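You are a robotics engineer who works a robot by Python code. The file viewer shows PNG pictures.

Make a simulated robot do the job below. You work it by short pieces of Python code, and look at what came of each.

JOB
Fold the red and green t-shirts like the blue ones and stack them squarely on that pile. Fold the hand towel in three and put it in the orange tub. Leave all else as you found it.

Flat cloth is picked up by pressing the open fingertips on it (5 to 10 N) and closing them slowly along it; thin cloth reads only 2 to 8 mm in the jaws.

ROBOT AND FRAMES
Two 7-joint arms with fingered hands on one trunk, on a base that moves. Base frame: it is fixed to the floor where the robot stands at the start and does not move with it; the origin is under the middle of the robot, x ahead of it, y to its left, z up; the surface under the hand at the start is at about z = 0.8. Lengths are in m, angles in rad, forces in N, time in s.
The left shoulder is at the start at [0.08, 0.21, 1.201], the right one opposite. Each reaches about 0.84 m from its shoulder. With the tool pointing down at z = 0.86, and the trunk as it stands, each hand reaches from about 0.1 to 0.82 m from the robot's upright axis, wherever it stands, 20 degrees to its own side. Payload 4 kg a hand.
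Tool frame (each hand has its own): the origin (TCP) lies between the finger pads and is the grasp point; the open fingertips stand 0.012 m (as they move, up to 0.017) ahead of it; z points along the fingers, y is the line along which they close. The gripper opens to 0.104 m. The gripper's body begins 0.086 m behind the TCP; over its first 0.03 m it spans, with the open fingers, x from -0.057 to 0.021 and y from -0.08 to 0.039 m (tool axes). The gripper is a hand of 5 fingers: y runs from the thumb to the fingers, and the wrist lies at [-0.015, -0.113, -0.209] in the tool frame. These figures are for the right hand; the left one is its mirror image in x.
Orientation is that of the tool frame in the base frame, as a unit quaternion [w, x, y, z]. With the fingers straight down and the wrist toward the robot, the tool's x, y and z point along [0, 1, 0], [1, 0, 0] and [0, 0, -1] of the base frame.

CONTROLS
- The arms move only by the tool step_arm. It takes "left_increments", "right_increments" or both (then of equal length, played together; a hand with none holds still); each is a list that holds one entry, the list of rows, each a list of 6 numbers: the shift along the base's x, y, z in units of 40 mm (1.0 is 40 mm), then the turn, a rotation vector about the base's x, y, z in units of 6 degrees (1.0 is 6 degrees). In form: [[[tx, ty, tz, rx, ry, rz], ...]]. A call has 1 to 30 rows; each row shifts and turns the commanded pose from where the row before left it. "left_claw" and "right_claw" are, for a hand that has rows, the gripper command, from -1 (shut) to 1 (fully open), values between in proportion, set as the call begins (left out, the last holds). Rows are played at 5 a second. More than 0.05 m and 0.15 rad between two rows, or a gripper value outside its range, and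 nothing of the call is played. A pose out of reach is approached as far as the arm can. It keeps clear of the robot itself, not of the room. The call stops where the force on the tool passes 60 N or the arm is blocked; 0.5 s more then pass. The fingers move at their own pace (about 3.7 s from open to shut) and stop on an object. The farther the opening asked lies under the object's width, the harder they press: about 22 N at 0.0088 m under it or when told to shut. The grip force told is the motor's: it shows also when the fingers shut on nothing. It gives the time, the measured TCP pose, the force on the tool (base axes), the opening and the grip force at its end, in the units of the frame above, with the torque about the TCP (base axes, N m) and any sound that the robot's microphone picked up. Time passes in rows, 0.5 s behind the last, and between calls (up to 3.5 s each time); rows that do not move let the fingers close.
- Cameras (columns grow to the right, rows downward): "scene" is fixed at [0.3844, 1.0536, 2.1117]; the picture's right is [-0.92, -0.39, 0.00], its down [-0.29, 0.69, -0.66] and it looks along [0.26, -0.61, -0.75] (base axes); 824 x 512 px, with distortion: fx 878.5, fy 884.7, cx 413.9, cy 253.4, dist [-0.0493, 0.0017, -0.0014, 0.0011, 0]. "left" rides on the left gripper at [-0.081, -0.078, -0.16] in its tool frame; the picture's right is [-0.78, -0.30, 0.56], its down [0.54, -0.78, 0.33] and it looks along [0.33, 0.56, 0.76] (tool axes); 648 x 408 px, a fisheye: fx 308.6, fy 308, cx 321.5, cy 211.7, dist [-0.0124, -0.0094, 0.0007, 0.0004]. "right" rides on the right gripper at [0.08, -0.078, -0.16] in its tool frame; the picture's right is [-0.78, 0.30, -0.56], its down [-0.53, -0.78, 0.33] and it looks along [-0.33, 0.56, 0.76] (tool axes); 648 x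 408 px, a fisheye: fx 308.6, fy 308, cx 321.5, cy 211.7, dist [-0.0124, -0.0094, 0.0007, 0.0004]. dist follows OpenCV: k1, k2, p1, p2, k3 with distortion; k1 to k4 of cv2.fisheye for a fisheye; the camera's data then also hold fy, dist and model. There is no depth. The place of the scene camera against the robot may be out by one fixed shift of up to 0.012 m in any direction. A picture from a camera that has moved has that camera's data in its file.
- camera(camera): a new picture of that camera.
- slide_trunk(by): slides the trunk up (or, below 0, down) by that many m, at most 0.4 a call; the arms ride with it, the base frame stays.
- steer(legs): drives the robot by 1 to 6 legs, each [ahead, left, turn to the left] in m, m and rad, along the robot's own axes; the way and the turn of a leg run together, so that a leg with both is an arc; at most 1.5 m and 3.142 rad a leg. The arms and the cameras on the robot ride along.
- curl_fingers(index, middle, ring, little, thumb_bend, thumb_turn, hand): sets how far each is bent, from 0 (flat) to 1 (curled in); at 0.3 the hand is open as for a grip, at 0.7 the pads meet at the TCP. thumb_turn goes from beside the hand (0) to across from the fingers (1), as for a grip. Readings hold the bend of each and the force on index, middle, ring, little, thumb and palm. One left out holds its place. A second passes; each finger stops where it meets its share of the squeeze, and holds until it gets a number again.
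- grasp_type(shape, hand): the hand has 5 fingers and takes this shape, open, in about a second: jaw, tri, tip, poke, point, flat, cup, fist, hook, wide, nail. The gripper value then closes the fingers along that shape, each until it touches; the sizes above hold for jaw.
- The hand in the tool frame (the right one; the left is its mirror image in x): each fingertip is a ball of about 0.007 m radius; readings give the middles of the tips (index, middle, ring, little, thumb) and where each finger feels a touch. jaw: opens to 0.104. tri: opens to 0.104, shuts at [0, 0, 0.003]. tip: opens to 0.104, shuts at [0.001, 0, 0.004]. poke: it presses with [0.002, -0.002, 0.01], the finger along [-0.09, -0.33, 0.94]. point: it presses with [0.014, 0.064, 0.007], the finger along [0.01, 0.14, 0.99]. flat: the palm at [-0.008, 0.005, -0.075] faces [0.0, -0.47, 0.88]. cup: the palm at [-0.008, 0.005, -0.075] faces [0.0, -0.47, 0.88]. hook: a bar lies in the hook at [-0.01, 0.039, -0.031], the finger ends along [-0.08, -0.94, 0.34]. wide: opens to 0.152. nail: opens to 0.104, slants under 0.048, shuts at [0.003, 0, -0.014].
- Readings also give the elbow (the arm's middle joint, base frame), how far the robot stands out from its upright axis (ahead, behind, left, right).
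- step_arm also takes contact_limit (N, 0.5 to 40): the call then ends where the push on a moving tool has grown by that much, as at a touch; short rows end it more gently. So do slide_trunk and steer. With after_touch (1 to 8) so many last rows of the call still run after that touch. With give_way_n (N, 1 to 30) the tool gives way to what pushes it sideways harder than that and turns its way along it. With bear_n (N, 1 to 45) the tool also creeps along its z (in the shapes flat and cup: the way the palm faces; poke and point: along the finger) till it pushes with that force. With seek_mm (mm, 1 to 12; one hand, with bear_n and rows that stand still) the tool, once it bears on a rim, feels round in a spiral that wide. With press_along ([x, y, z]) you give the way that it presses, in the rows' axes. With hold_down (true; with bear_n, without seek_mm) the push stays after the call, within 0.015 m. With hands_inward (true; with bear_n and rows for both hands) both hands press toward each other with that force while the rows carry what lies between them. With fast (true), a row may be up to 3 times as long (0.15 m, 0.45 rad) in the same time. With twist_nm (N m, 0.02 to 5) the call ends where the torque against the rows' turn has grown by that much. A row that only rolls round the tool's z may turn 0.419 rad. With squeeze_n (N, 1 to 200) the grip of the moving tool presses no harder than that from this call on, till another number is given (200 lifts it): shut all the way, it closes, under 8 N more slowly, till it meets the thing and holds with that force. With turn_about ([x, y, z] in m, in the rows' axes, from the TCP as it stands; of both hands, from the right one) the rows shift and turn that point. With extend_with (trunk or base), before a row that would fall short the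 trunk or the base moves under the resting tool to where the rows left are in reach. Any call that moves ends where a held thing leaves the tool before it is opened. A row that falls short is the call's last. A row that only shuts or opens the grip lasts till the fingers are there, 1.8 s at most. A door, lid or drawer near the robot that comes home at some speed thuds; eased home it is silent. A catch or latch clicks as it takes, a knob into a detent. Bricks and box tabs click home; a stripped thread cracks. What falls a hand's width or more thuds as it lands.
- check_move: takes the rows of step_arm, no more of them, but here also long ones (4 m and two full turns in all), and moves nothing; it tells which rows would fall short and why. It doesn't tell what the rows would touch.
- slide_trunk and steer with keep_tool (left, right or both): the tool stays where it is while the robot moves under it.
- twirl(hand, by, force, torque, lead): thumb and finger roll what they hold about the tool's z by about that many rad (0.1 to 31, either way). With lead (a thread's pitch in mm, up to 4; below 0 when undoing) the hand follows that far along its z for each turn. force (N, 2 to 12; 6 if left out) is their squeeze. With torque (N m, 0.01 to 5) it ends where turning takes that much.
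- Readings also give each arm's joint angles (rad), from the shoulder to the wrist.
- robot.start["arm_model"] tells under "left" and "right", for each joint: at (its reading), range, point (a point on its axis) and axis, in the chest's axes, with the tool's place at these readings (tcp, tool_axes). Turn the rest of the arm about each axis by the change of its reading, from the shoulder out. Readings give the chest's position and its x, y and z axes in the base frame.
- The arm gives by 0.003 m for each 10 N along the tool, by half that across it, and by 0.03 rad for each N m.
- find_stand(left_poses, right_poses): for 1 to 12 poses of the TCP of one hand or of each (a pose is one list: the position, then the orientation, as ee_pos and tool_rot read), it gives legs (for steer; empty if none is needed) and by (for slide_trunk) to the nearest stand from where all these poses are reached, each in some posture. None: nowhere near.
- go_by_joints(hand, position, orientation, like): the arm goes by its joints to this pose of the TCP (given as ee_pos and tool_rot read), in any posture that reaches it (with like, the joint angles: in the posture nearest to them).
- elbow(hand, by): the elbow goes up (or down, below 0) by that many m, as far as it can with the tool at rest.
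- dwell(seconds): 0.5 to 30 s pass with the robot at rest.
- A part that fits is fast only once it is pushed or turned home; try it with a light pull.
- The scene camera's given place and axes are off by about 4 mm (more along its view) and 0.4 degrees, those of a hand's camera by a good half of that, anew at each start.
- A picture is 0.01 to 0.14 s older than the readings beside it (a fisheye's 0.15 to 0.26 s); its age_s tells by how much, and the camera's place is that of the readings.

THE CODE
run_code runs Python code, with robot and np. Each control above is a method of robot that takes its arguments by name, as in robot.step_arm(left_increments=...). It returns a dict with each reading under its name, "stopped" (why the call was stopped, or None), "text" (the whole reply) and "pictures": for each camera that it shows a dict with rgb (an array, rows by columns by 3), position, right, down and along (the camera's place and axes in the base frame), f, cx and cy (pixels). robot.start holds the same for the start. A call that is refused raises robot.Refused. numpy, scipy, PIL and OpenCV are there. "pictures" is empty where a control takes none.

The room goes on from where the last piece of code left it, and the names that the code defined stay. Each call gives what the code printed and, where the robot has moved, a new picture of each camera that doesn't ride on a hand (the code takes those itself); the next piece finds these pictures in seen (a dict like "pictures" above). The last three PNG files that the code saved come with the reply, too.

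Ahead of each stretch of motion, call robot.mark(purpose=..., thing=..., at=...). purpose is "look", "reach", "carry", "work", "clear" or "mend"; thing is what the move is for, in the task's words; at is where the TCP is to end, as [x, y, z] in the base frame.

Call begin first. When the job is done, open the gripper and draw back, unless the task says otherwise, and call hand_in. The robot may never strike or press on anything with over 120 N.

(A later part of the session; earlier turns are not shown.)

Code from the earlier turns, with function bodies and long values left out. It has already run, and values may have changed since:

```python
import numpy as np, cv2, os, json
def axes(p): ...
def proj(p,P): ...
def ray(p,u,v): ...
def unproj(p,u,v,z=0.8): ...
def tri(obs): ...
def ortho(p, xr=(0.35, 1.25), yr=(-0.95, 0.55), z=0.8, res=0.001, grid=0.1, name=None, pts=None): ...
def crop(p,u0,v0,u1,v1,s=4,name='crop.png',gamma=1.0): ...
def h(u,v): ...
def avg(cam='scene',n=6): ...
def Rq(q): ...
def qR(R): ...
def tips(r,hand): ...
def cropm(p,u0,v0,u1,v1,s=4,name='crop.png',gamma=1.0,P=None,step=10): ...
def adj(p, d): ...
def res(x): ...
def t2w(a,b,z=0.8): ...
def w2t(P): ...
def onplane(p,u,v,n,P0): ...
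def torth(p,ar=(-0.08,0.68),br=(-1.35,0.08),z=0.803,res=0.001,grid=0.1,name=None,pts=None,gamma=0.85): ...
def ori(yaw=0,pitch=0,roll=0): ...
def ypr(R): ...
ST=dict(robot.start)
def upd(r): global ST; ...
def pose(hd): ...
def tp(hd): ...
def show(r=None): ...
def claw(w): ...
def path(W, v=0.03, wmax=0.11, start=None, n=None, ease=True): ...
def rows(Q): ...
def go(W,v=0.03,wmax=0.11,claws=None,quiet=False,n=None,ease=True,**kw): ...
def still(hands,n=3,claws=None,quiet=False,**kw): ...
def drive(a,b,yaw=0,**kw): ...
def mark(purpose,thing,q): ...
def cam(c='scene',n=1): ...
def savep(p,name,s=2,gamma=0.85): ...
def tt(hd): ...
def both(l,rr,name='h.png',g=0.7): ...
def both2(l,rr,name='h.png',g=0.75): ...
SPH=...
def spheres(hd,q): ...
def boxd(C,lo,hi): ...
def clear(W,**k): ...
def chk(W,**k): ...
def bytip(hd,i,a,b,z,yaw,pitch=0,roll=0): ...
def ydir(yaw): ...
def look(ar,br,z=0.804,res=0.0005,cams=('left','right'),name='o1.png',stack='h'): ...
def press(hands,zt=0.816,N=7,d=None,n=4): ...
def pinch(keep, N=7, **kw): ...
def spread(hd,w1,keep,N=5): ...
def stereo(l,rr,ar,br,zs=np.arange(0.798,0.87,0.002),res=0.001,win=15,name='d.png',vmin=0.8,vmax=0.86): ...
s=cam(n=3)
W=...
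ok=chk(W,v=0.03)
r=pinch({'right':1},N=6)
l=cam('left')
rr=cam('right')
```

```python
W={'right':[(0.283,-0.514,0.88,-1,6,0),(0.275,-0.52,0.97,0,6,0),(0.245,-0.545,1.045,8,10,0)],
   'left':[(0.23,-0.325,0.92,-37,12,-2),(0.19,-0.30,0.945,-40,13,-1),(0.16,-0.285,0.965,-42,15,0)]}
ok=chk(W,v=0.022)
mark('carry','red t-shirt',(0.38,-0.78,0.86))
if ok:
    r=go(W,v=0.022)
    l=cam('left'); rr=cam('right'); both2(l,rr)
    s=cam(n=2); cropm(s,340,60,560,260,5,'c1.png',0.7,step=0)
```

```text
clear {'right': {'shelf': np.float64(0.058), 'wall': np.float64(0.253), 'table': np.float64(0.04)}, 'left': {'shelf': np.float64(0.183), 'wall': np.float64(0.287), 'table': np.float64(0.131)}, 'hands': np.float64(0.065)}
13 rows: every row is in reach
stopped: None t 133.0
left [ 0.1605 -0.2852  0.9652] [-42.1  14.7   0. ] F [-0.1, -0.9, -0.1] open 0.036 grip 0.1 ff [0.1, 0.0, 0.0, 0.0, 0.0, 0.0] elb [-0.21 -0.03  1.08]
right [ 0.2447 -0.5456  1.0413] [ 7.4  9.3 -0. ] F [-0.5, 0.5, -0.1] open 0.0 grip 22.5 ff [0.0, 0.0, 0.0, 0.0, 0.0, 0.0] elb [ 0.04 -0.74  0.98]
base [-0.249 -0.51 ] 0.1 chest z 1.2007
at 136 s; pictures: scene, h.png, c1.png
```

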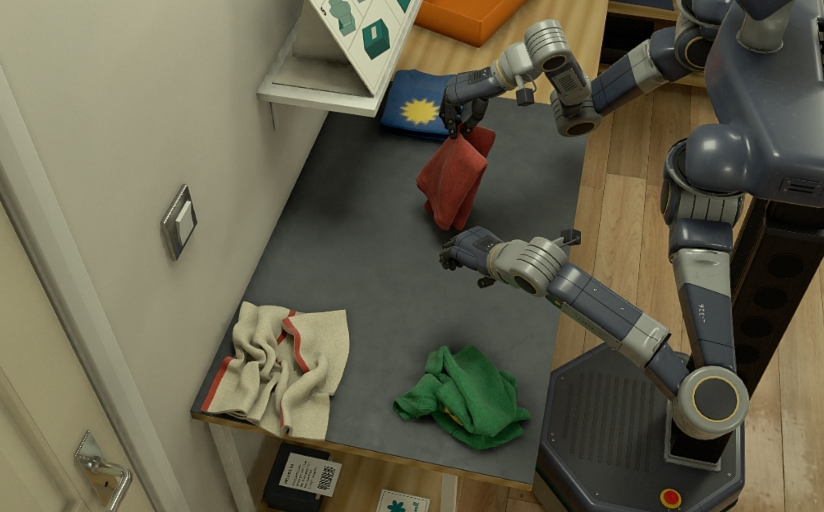

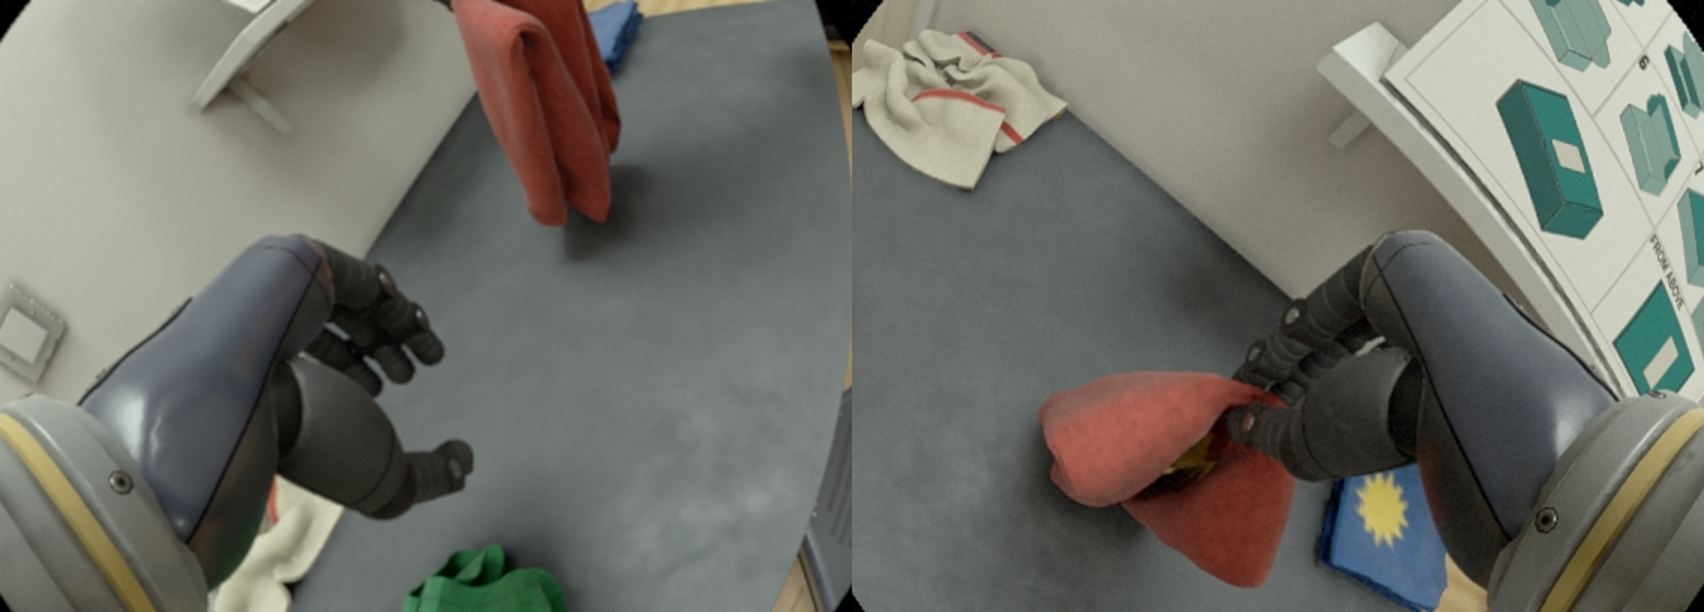

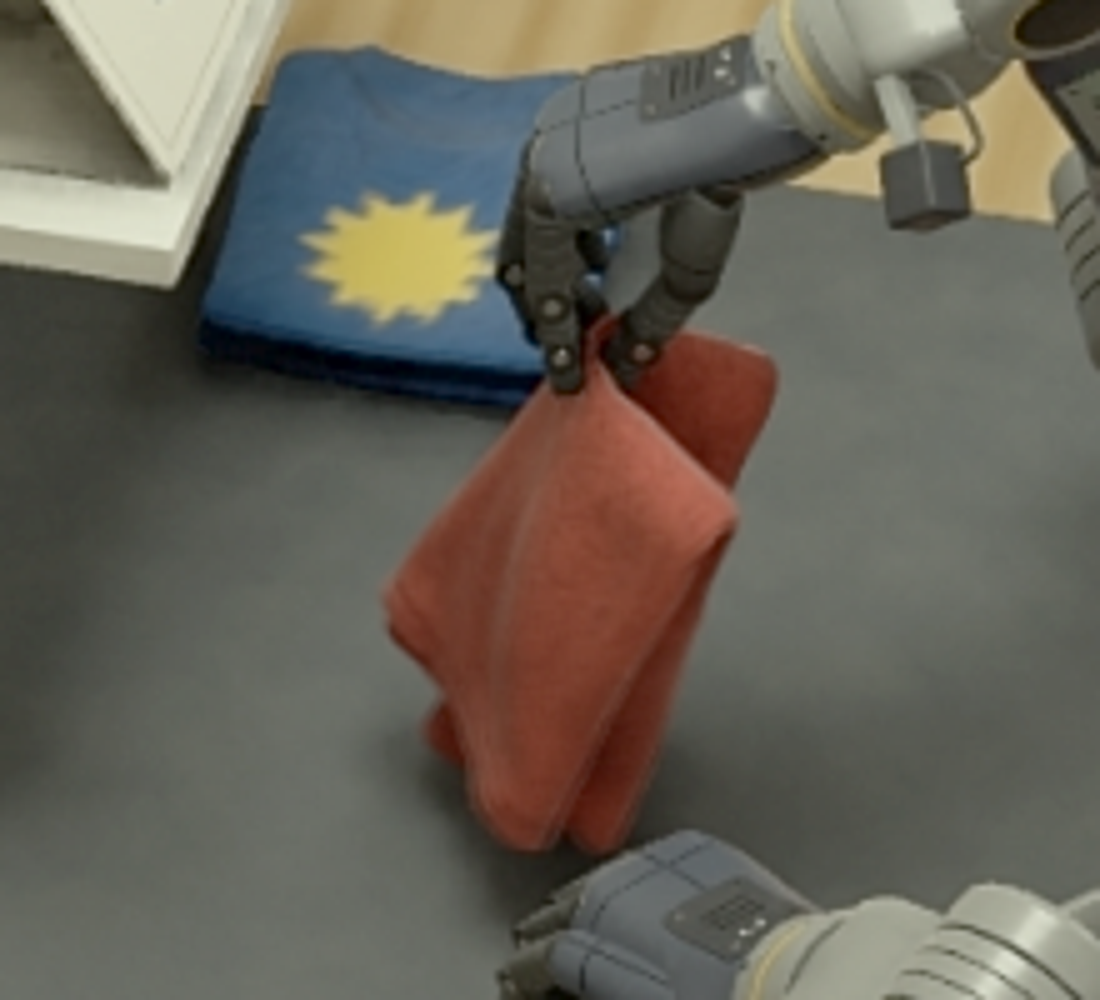

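```python
SPH+= [((-0.04,0.03,-0.05),0.02),((-0.04,0.0,-0.095),0.024),((-0.018,0.01,-0.01),0.025)]
W={'right':[(0.22,-0.59,1.068,45,12,-5),(0.205,-0.64,1.078,88,12,-14)]}
ok=chk(W,v=0.025,wmax=0.1)
if ok:
    r=go(W,v=0.025,wmax=0.1)
    print(ST['right_joint angles'])
    if not r['stopped']: r=drive(-0.205,-0.86,0)
    l=cam('left'); rr=cam('right'); both2(l,rr)
    s=cam(n=2); cropm(s,340,0,600,200,5,'c1.png',0.7,step=0)
```

```text
clear {'right': {'shelf': np.float64(0.072), 'wall': np.float64(0.292), 'table': np.float64(0.228)}}
16 rows: every row is in reach
stopped: None t 140.5
left [ 0.1604 -0.2855  0.9656] [-42.1  14.8   0.1] F [0.1, -1.2, 0.1] open 0.036 grip 0.1 ff [0.0, 0.1, 0.0, 0.0, 0.1, 0.0] elb [-0.21 -0.03  1.08]
right [ 0.2049 -0.64    1.0775] [ 88.4  12.3 -13.9] F [-0.7, 1.3, -1.4] open 0.0 grip 21.9 ff [0.0, 0.0, 0.1, 0.0, 0.0, 0.0] elb [ 0.01 -0.87  1.01]
base [-0.249 -0.51 ] 0.1 chest z 1.2004
[0.667, 0.946, -0.581, 1.784, 1.482, -1.77, -0.827]
stopped: None t 143.2
left [ 0.2023 -0.6299  0.9652] [-42.1  14.8  -0. ] F [0.6, -0.5, 1.6] open 0.036 grip 0.0 ff [0.1, 0.0, 0.0, 0.1, 0.0, 0.0] elb [-0.17 -0.38  1.08]
right [ 0.2463 -0.9842  1.0779] [ 88.4  12.2 -13.9] F [0.5, -0.9, -2.1] open 0.0 grip 21.7 ff [0.0, 0.1, 0.1, 0.0, 0.0, 0.0] elb [ 0.05 -1.22  1.01]
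base [-0.209 -0.86 ] -0.2 chest z 1.2004
at 146 s; pictures: scene, h.png, c1.png
```

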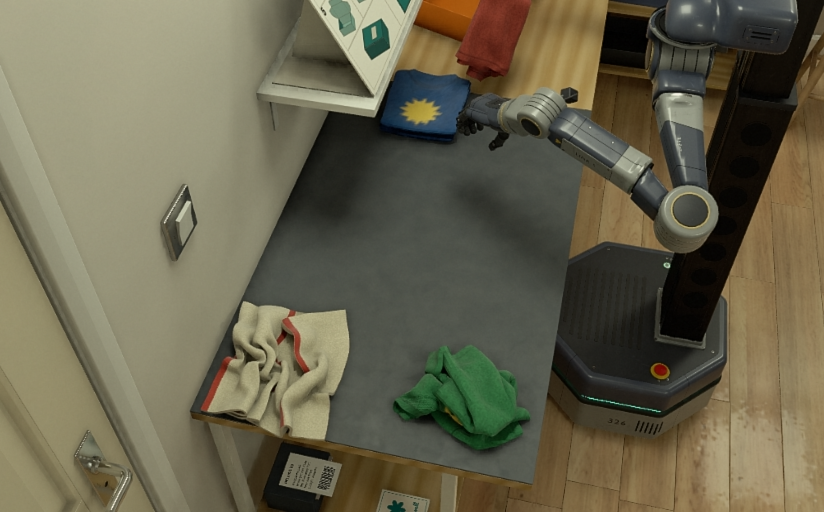

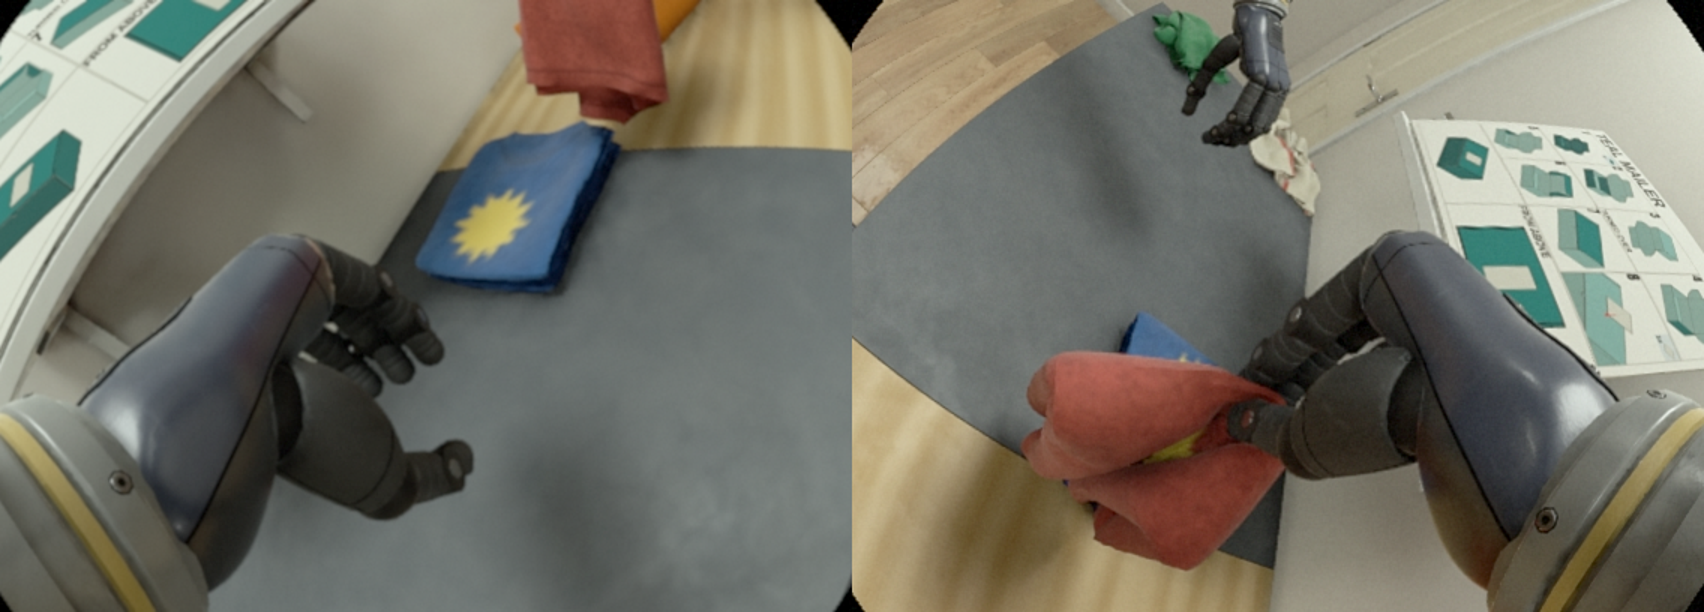

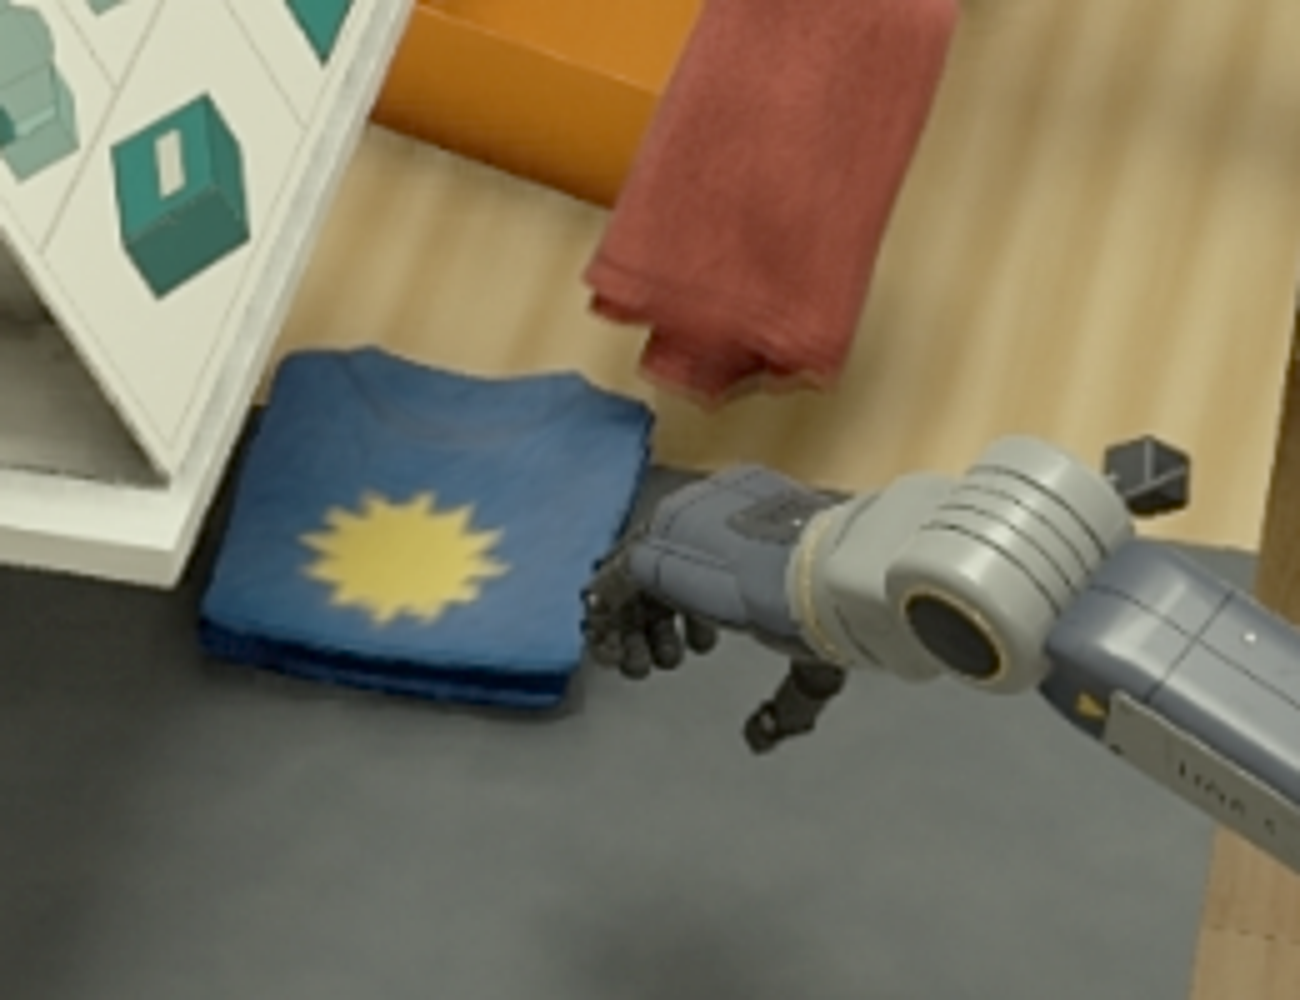

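```python
W={'right':[(0.17,-1.05,1.06,90,6,-3),(0.15,-1.06,1.025,90,2,0),(0.15,-1.0,0.975,90,2,0),(0.15,-0.92,0.915,90,2,0),(0.15,-0.85,0.868,90,0,0)]}
ok=chk(W,v=0.022)
mark('mend','red t-shirt',(0.15,-0.79,0.83))
if ok:
    r=go(W,v=0.022)
    l=cam('left'); rr=cam('right'); both2(l,rr)
    s=cam(n=2); cropm(s,370,0,630,200,5,'c1.png',0.7,step=0)
```

```text
clear {'right': {'shelf': np.float64(0.088), 'wall': np.float64(0.306), 'table': np.float64(0.053)}}
22 rows: every row is in reach
stopped: None t 152.7
left [ 0.2026 -0.6325  0.9656] [-42.1  14.7   0. ] F [0.3, -0.3, -0.3] open 0.036 grip 0.1 ff [0.0, 0.1, 0.0, 0.0, 0.0, 0.0] elb [-0.17 -0.38  1.08]
right [ 0.15   -0.852   0.8676] [90.1  0.2  0.2] F [-0.5, 0.7, -0.1] open 0.0 grip 22.1 ff [0.0, 0.1, 0.1, 0.1, 0.0, 0.0] elb [ 0.02 -1.22  0.99]
base [-0.209 -0.86 ] -0.2 chest z 1.2003
at 153 s; pictures: scene, h.png, c1.png
```

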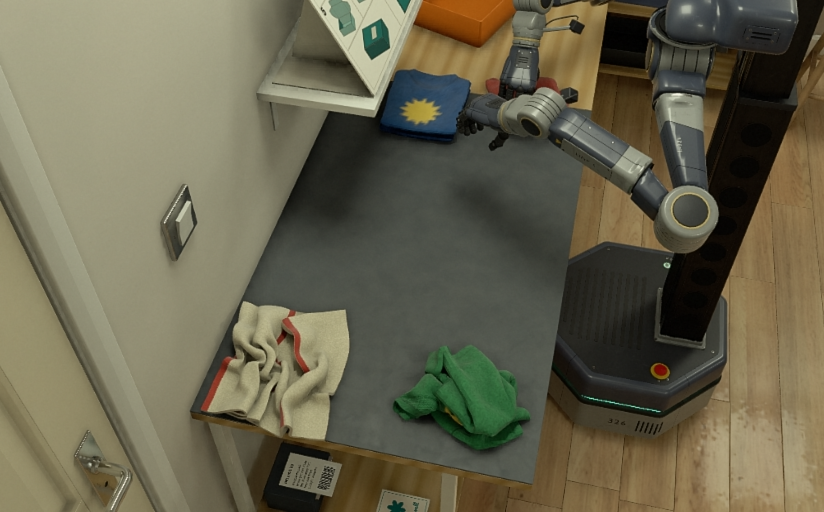

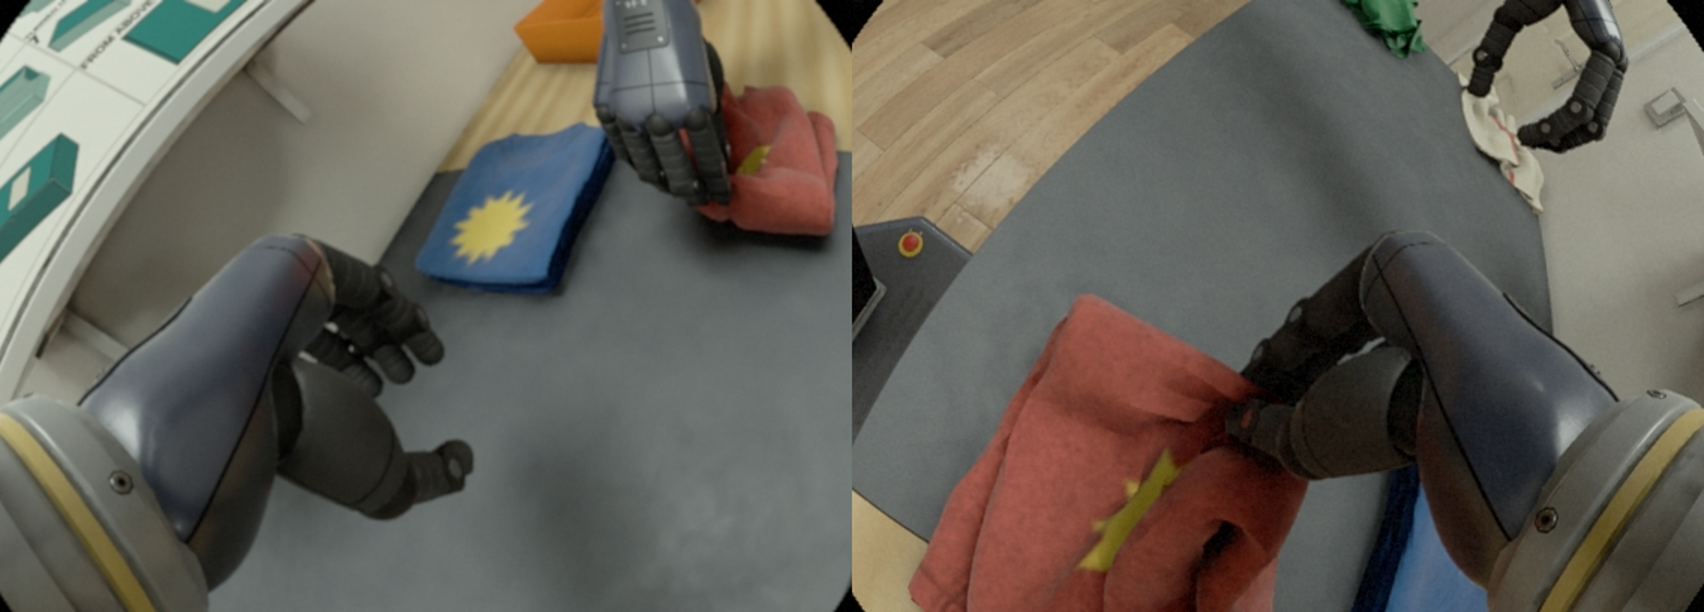

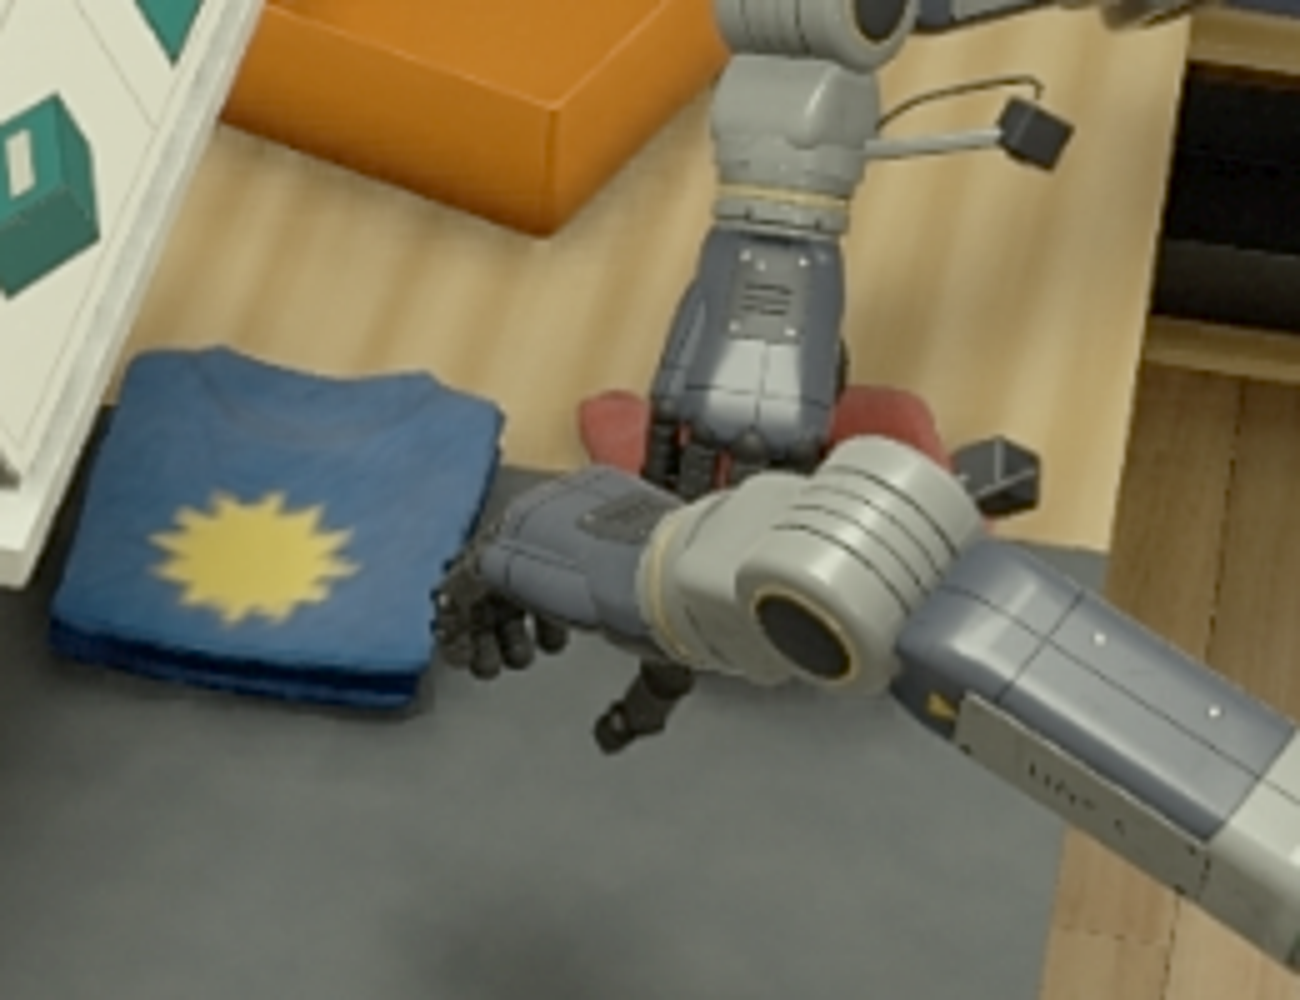

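```python
W={'right':[(0.15,-0.82,0.845,90,-3,0),(0.15,-0.795,0.828,90,-6,0)]}
ok=chk(W,v=0.015)
if ok:
    r=go(W,v=0.015)
    l=cam('left'); rr=cam('right'); both2(l,rr)
    cropm(l,420,20,620,220,5,'c1.png',0.7,step=0)
```

```text
clear {'right': {'shelf': np.float64(0.15), 'wall': np.float64(0.369), 'table': np.float64(0.012)}}
6 rows: every row is in reach
stopped: None t 154.6
left [ 0.2025 -0.6324  0.9656] [-42.1  14.7   0. ] F [0.2, 0.0, -0.1] open 0.036 grip 0.0 ff [0.1, 0.0, 0.0, 0.0, 0.0, 0.1] elb [-0.17 -0.38  1.08]
right [ 0.1495 -0.7957  0.8281] [89.7 -6.4 -0.3] F [0.3, -0.2, 0.2] open 0.0 grip 21.6 ff [0.0, 0.0, 0.0, 0.1, 0.0, 0.0] elb [ 0.06 -1.16  0.99]
base [-0.209 -0.86 ] -0.2 chest z 1.2003
at 155 s; pictures: scene, h.png, c1.png
```

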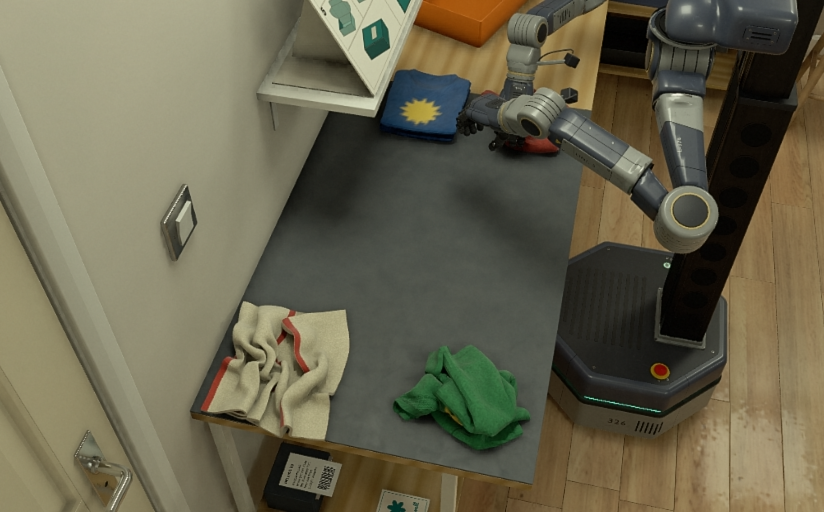

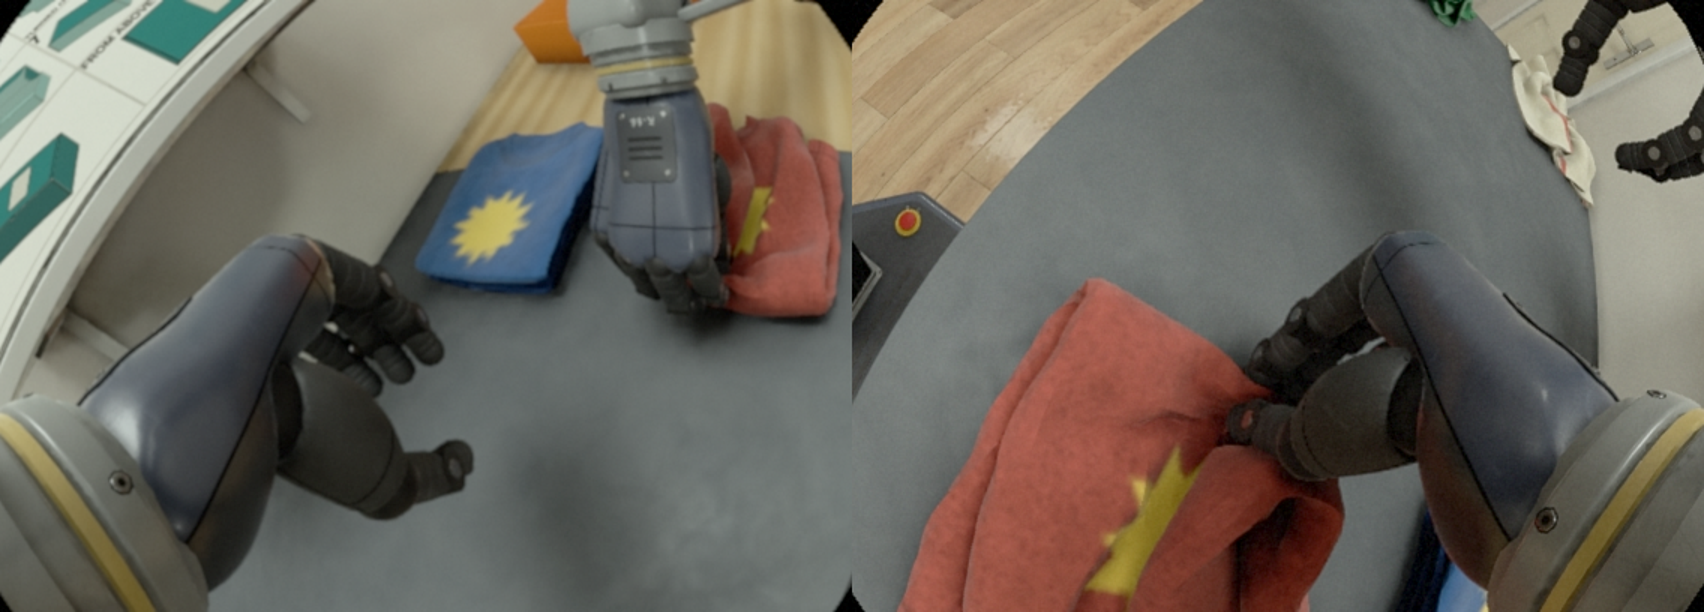

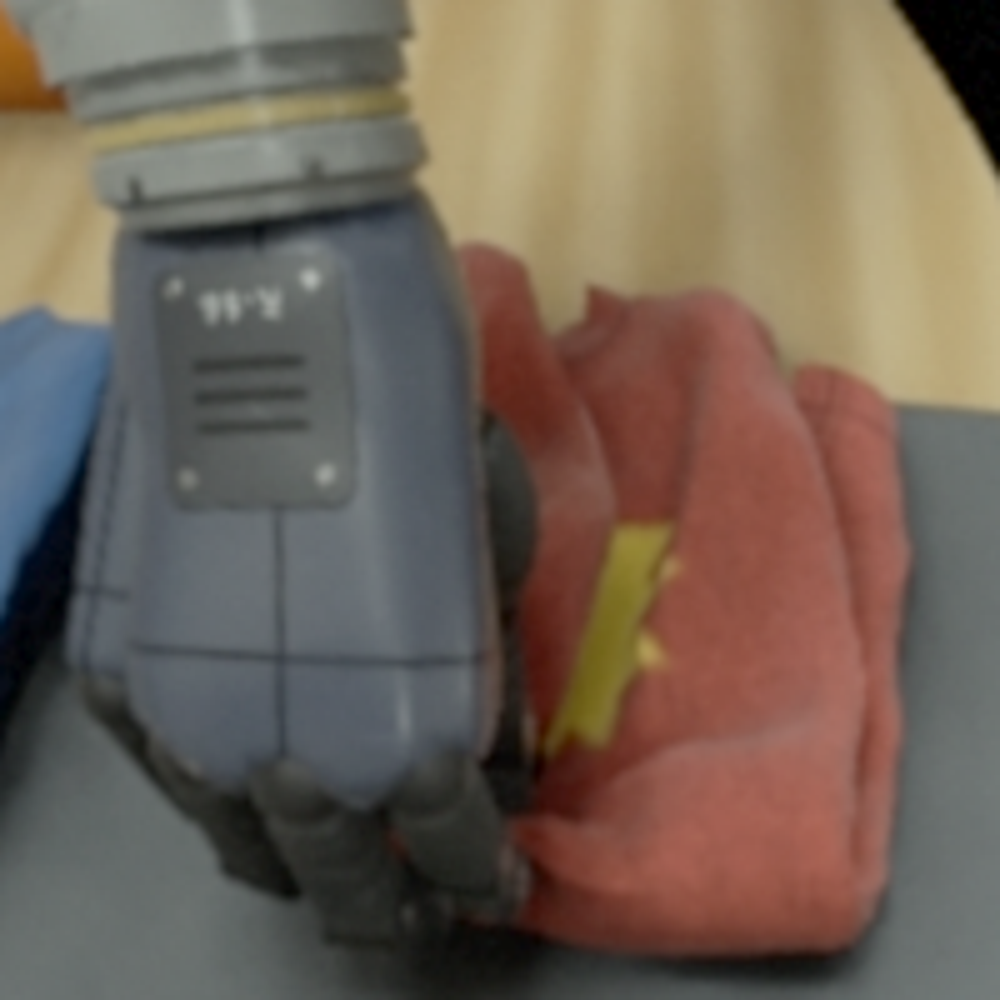

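```python
r=go({'right':[(0.15,-0.786,0.83,90,-4,0)]},n=4,ease=False,claws={'right':claw(0.028)},quiet=True)
r=go({'right':[(0.147,-0.775,0.85,90,0,0),(0.135,-0.80,0.90,85,0,0)]},v=0.02)
l=cam('left',2); rr=cam('right',2); both2(l,rr)
cropm(l,420,20,640,240,5,'c1.png',0.7,step=0)
```

```text
stopped: None t 158.1
left [ 0.2027 -0.6324  0.9654] [-42.1  14.7   0. ] F [0.0, -0.3, -0.2] open 0.036 grip 0.1 ff [0.0, 0.1, 0.0, 0.1, 0.1, 0.0] elb [-0.17 -0.38  1.08]
right [ 0.1361 -0.7998  0.8997] [84.7  0.3 -0.1] F [-1.6, 0.4, 0.1] open 0.0279 grip 0.0 ff [0.1, 0.0, 0.1, 0.1, 0.1, 0.0] elb [ 0.06 -1.18  0.99]
base [-0.209 -0.86 ] -0.2 chest z 1.2
at 158 s; pictures: scene, h.png, c1.png
```

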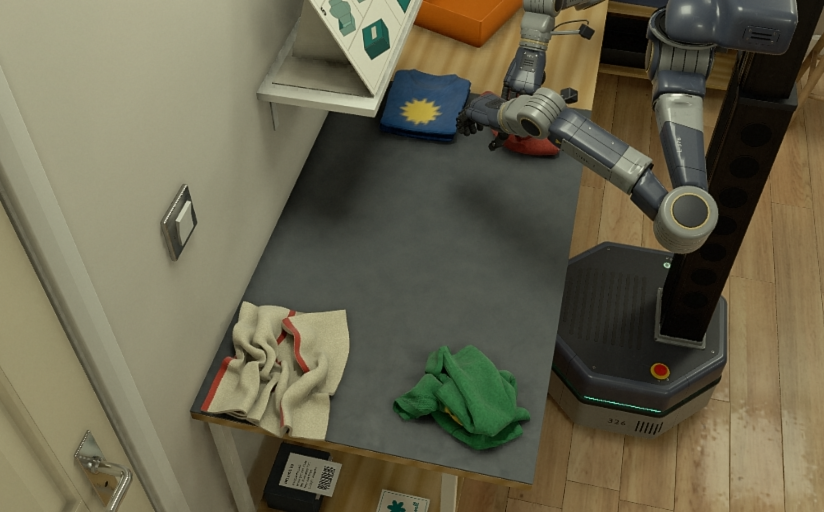

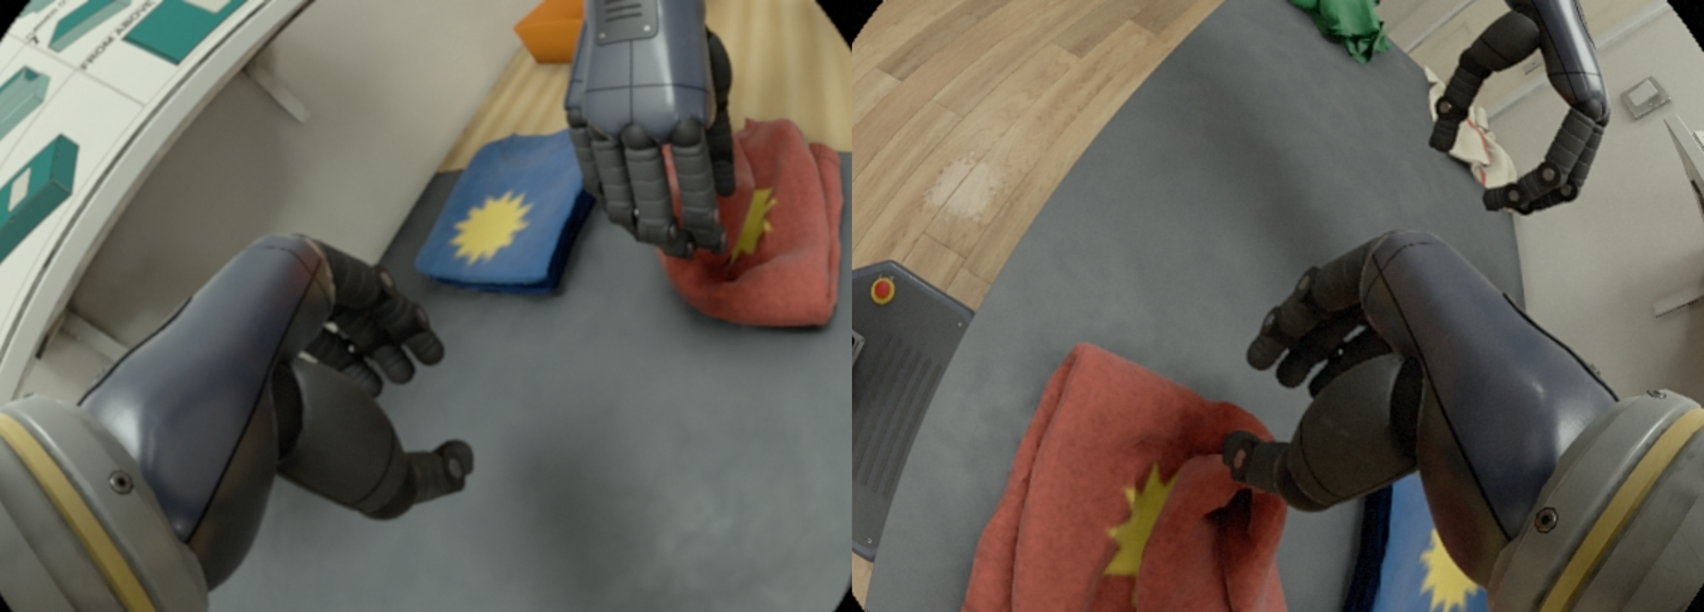

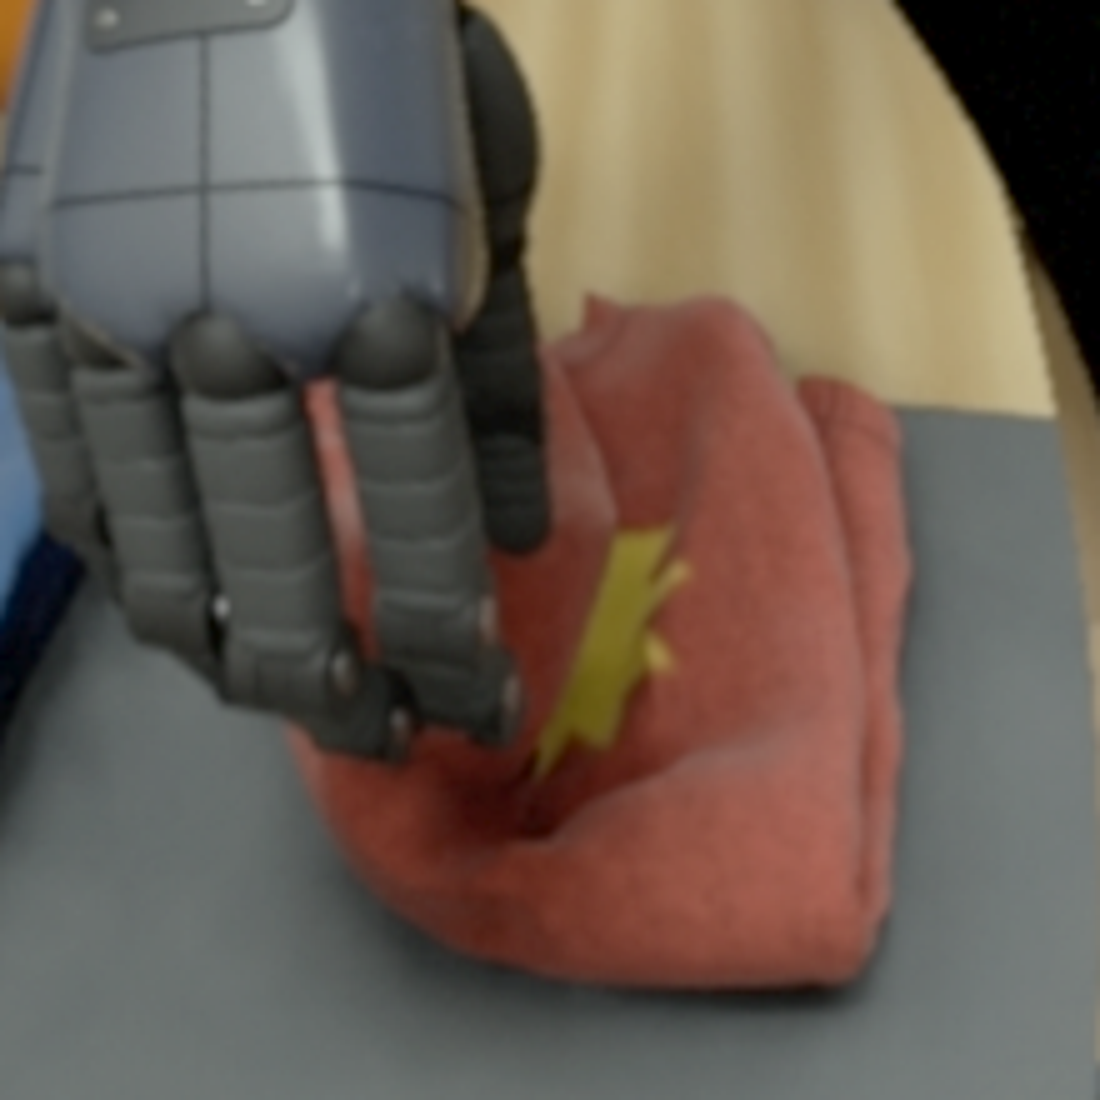

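```python
look((0.0,0.34),(-1.06,-0.72),z=0.83,res=0.0006,cams=('left','right','scene'))
rr=cam('right',3); cropm(rr,60,230,400,408,4,'c1.png',0.6,step=20)
l=cam('left',3)
for nm,(ul,ur) in dict(sunA=((554.5,126),(206,365)),sunB=((542,126),(194,383)),sunTip=((527,177),(231,352)),corner=((592,215),(174,262))).items():
    X,e=tri([(l,*ul),(rr,*ur)]); print(nm,w2t(X).round(3),e)
```

```text
sunA [ 0.109 -0.878  0.834] [0.0038, 0.0038]
sunB [ 0.12  -0.896  0.814] [0.0138, 0.0138]
sunTip [ 0.152 -0.86   0.754] [0.0062, 0.0062]
corner [ 0.06  -0.804  0.78 ] [0.0001, 0.0001]
at 158 s; pictures: o1.png, c1.png
```

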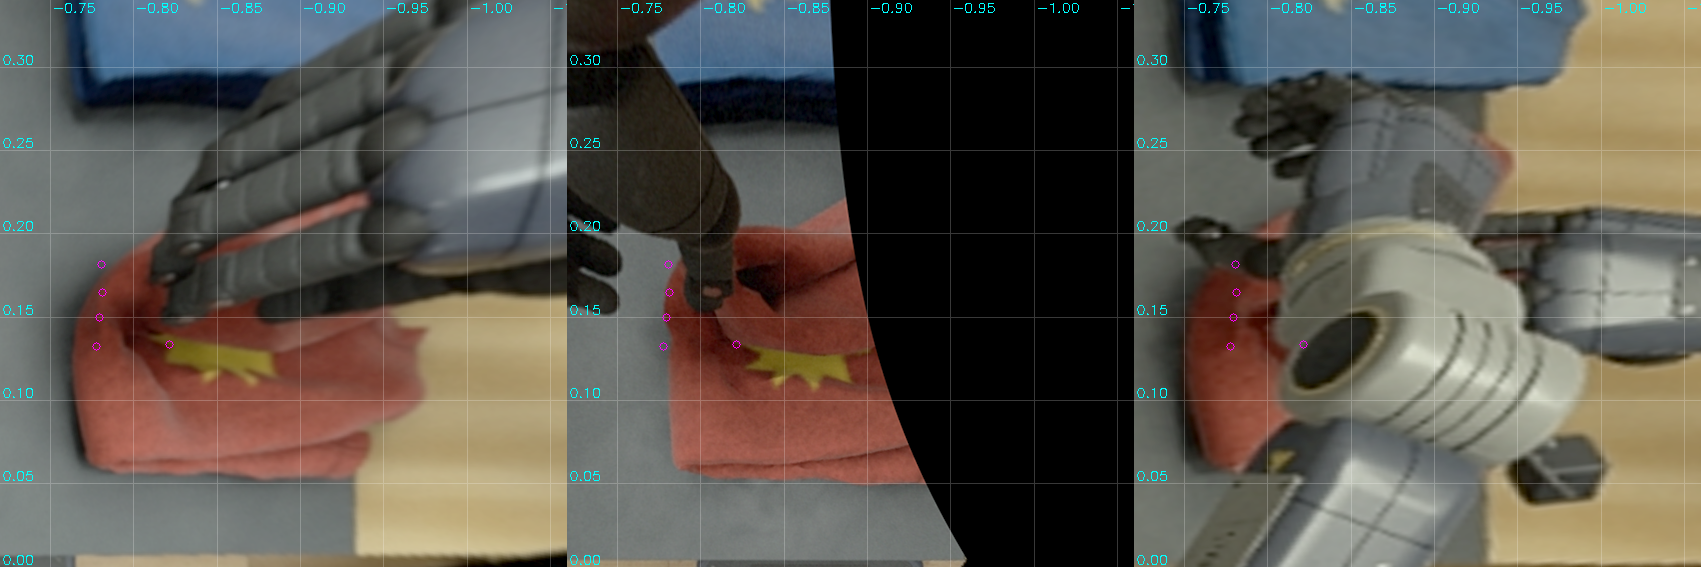

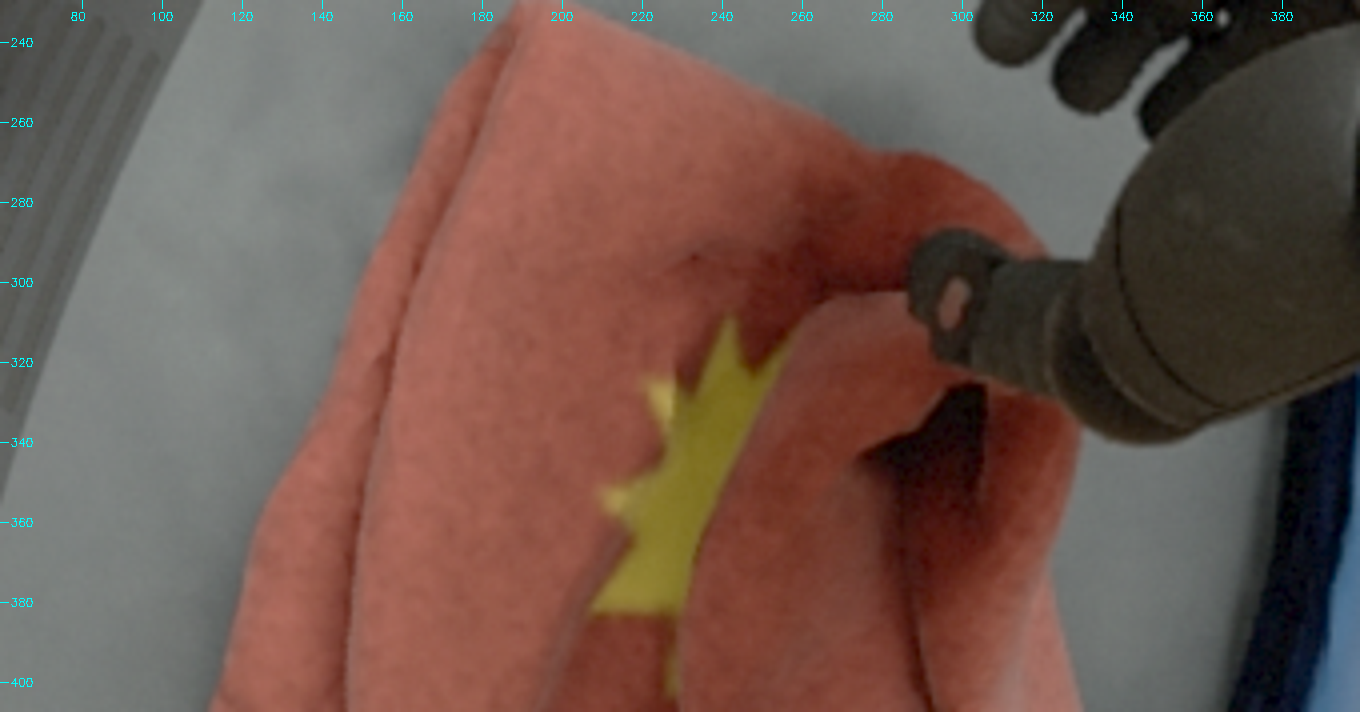

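```python
W={'right':[(0.11,-0.90,0.93,55,0,0),(0.09,-1.0,0.925,25,0,0)],'left':[(0.14,-0.69,0.95,-35,8,0),(0.09,-0.76,0.925,-25,0,0)]}
ok=chk(W,v=0.03)
mark('mend','red t-shirt',(0.09,-1.0,0.925))
if ok:
    r=go(W,v=0.03)
    l=cam('left',3); rr=cam('right',3); both2(l,rr)
    look((0.0,0.34),(-1.06,-0.72),z=0.825,res=0.0006,cams=('left','right','scene'))
    AR=(0.02,0.30); BR=(-1.03,-0.74); Z,C=stereo(l,rr,AR,BR,zs=np.arange(0.796,0.89,0.002),vmax=0.88)
```

```text
clear {'right': {'shelf': np.float64(0.175), 'wall': np.float64(0.395), 'table': np.float64(0.085)}, 'left': {'shelf': np.float64(0.134), 'wall': np.float64(0.338), 'table': np.float64(0.11)}, 'hands': np.float64(0.1)}
11 rows: left hand would fall short: row 9, 10, 11 (row 9: the arm would meet the robot's body; short by 0.005 m and 0.017 rad; another posture of the arm reaches the last pose; with extend_with the robot looks for a place from which the rows are in reach)
right hand would fall short: row 10, 11 (row 10: the arm would meet the robot's body; short by 0.004 m and 0.017 rad; the last pose is in reach with the trunk moved by 0.05 m; with extend_with the robot looks for a place from which the rows are in reach)
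at 158 s; pictures: scene
```

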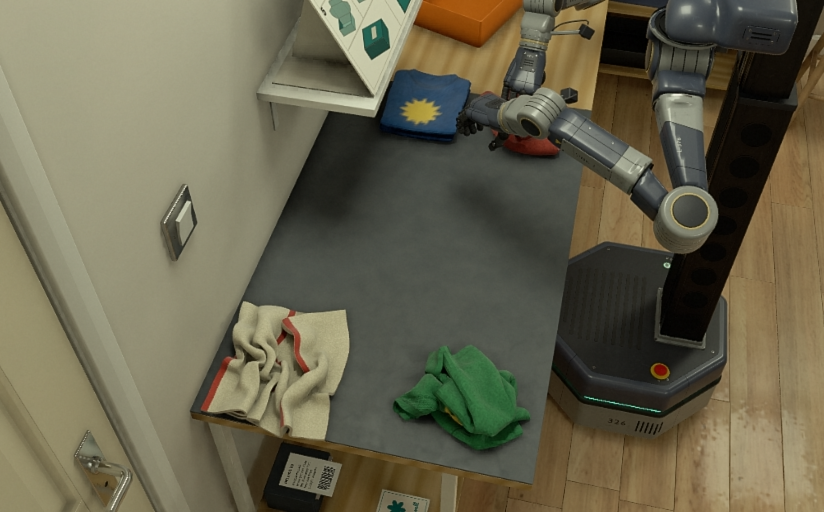

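```python
W={'right':[(0.135,-0.90,0.925,58,0,0),(0.135,-1.0,0.91,28,-3,0)],'left':[(0.165,-0.69,0.945,-36,6,0),(0.135,-0.755,0.91,-28,-3,0)]}
ok=chk(W,v=0.03)
if ok:
    r=go(W,v=0.03)
    l=cam('left',3); rr=cam('right',3); both2(l,rr)
    look((0.0,0.34),(-1.06,-0.72),z=0.825,res=0.0006,cams=('left','right','scene'))
    AR=(0.02,0.30); BR=(-1.03,-0.74); Z,C=stereo(l,rr,AR,BR,zs=np.arange(0.796,0.89,0.002),vmax=0.88)
```

```text
clear {'right': {'shelf': np.float64(0.175), 'wall': np.float64(0.39), 'table': np.float64(0.085)}, 'left': {'shelf': np.float64(0.134), 'wall': np.float64(0.338), 'table': np.float64(0.094)}, 'hands': np.float64(0.1)}
11 rows: every row is in reach
stopped: None t 161.4
left [ 0.1348 -0.7546  0.9098] [-27.8  -3.    0.2] F [-0.2, 0.7, -0.3] open 0.036 grip 0.0 ff [0.0, 0.0, 0.0, 0.1, 0.0, 0.0] elb [-0.03 -0.42  1.03]
right [ 0.1344 -1.0009  0.9103] [28.  -2.9 -0.1] F [-1.4, -1.0, 0.6] open 0.0279 grip 0.0 ff [0.0, 0.1, 0.1, 0.0, 0.1, 0.0] elb [-0.12 -1.24  0.96]
base [-0.209 -0.86 ] -0.2 chest z 1.1999
at 161 s; pictures: scene, h.png, o1.png, d.png
```

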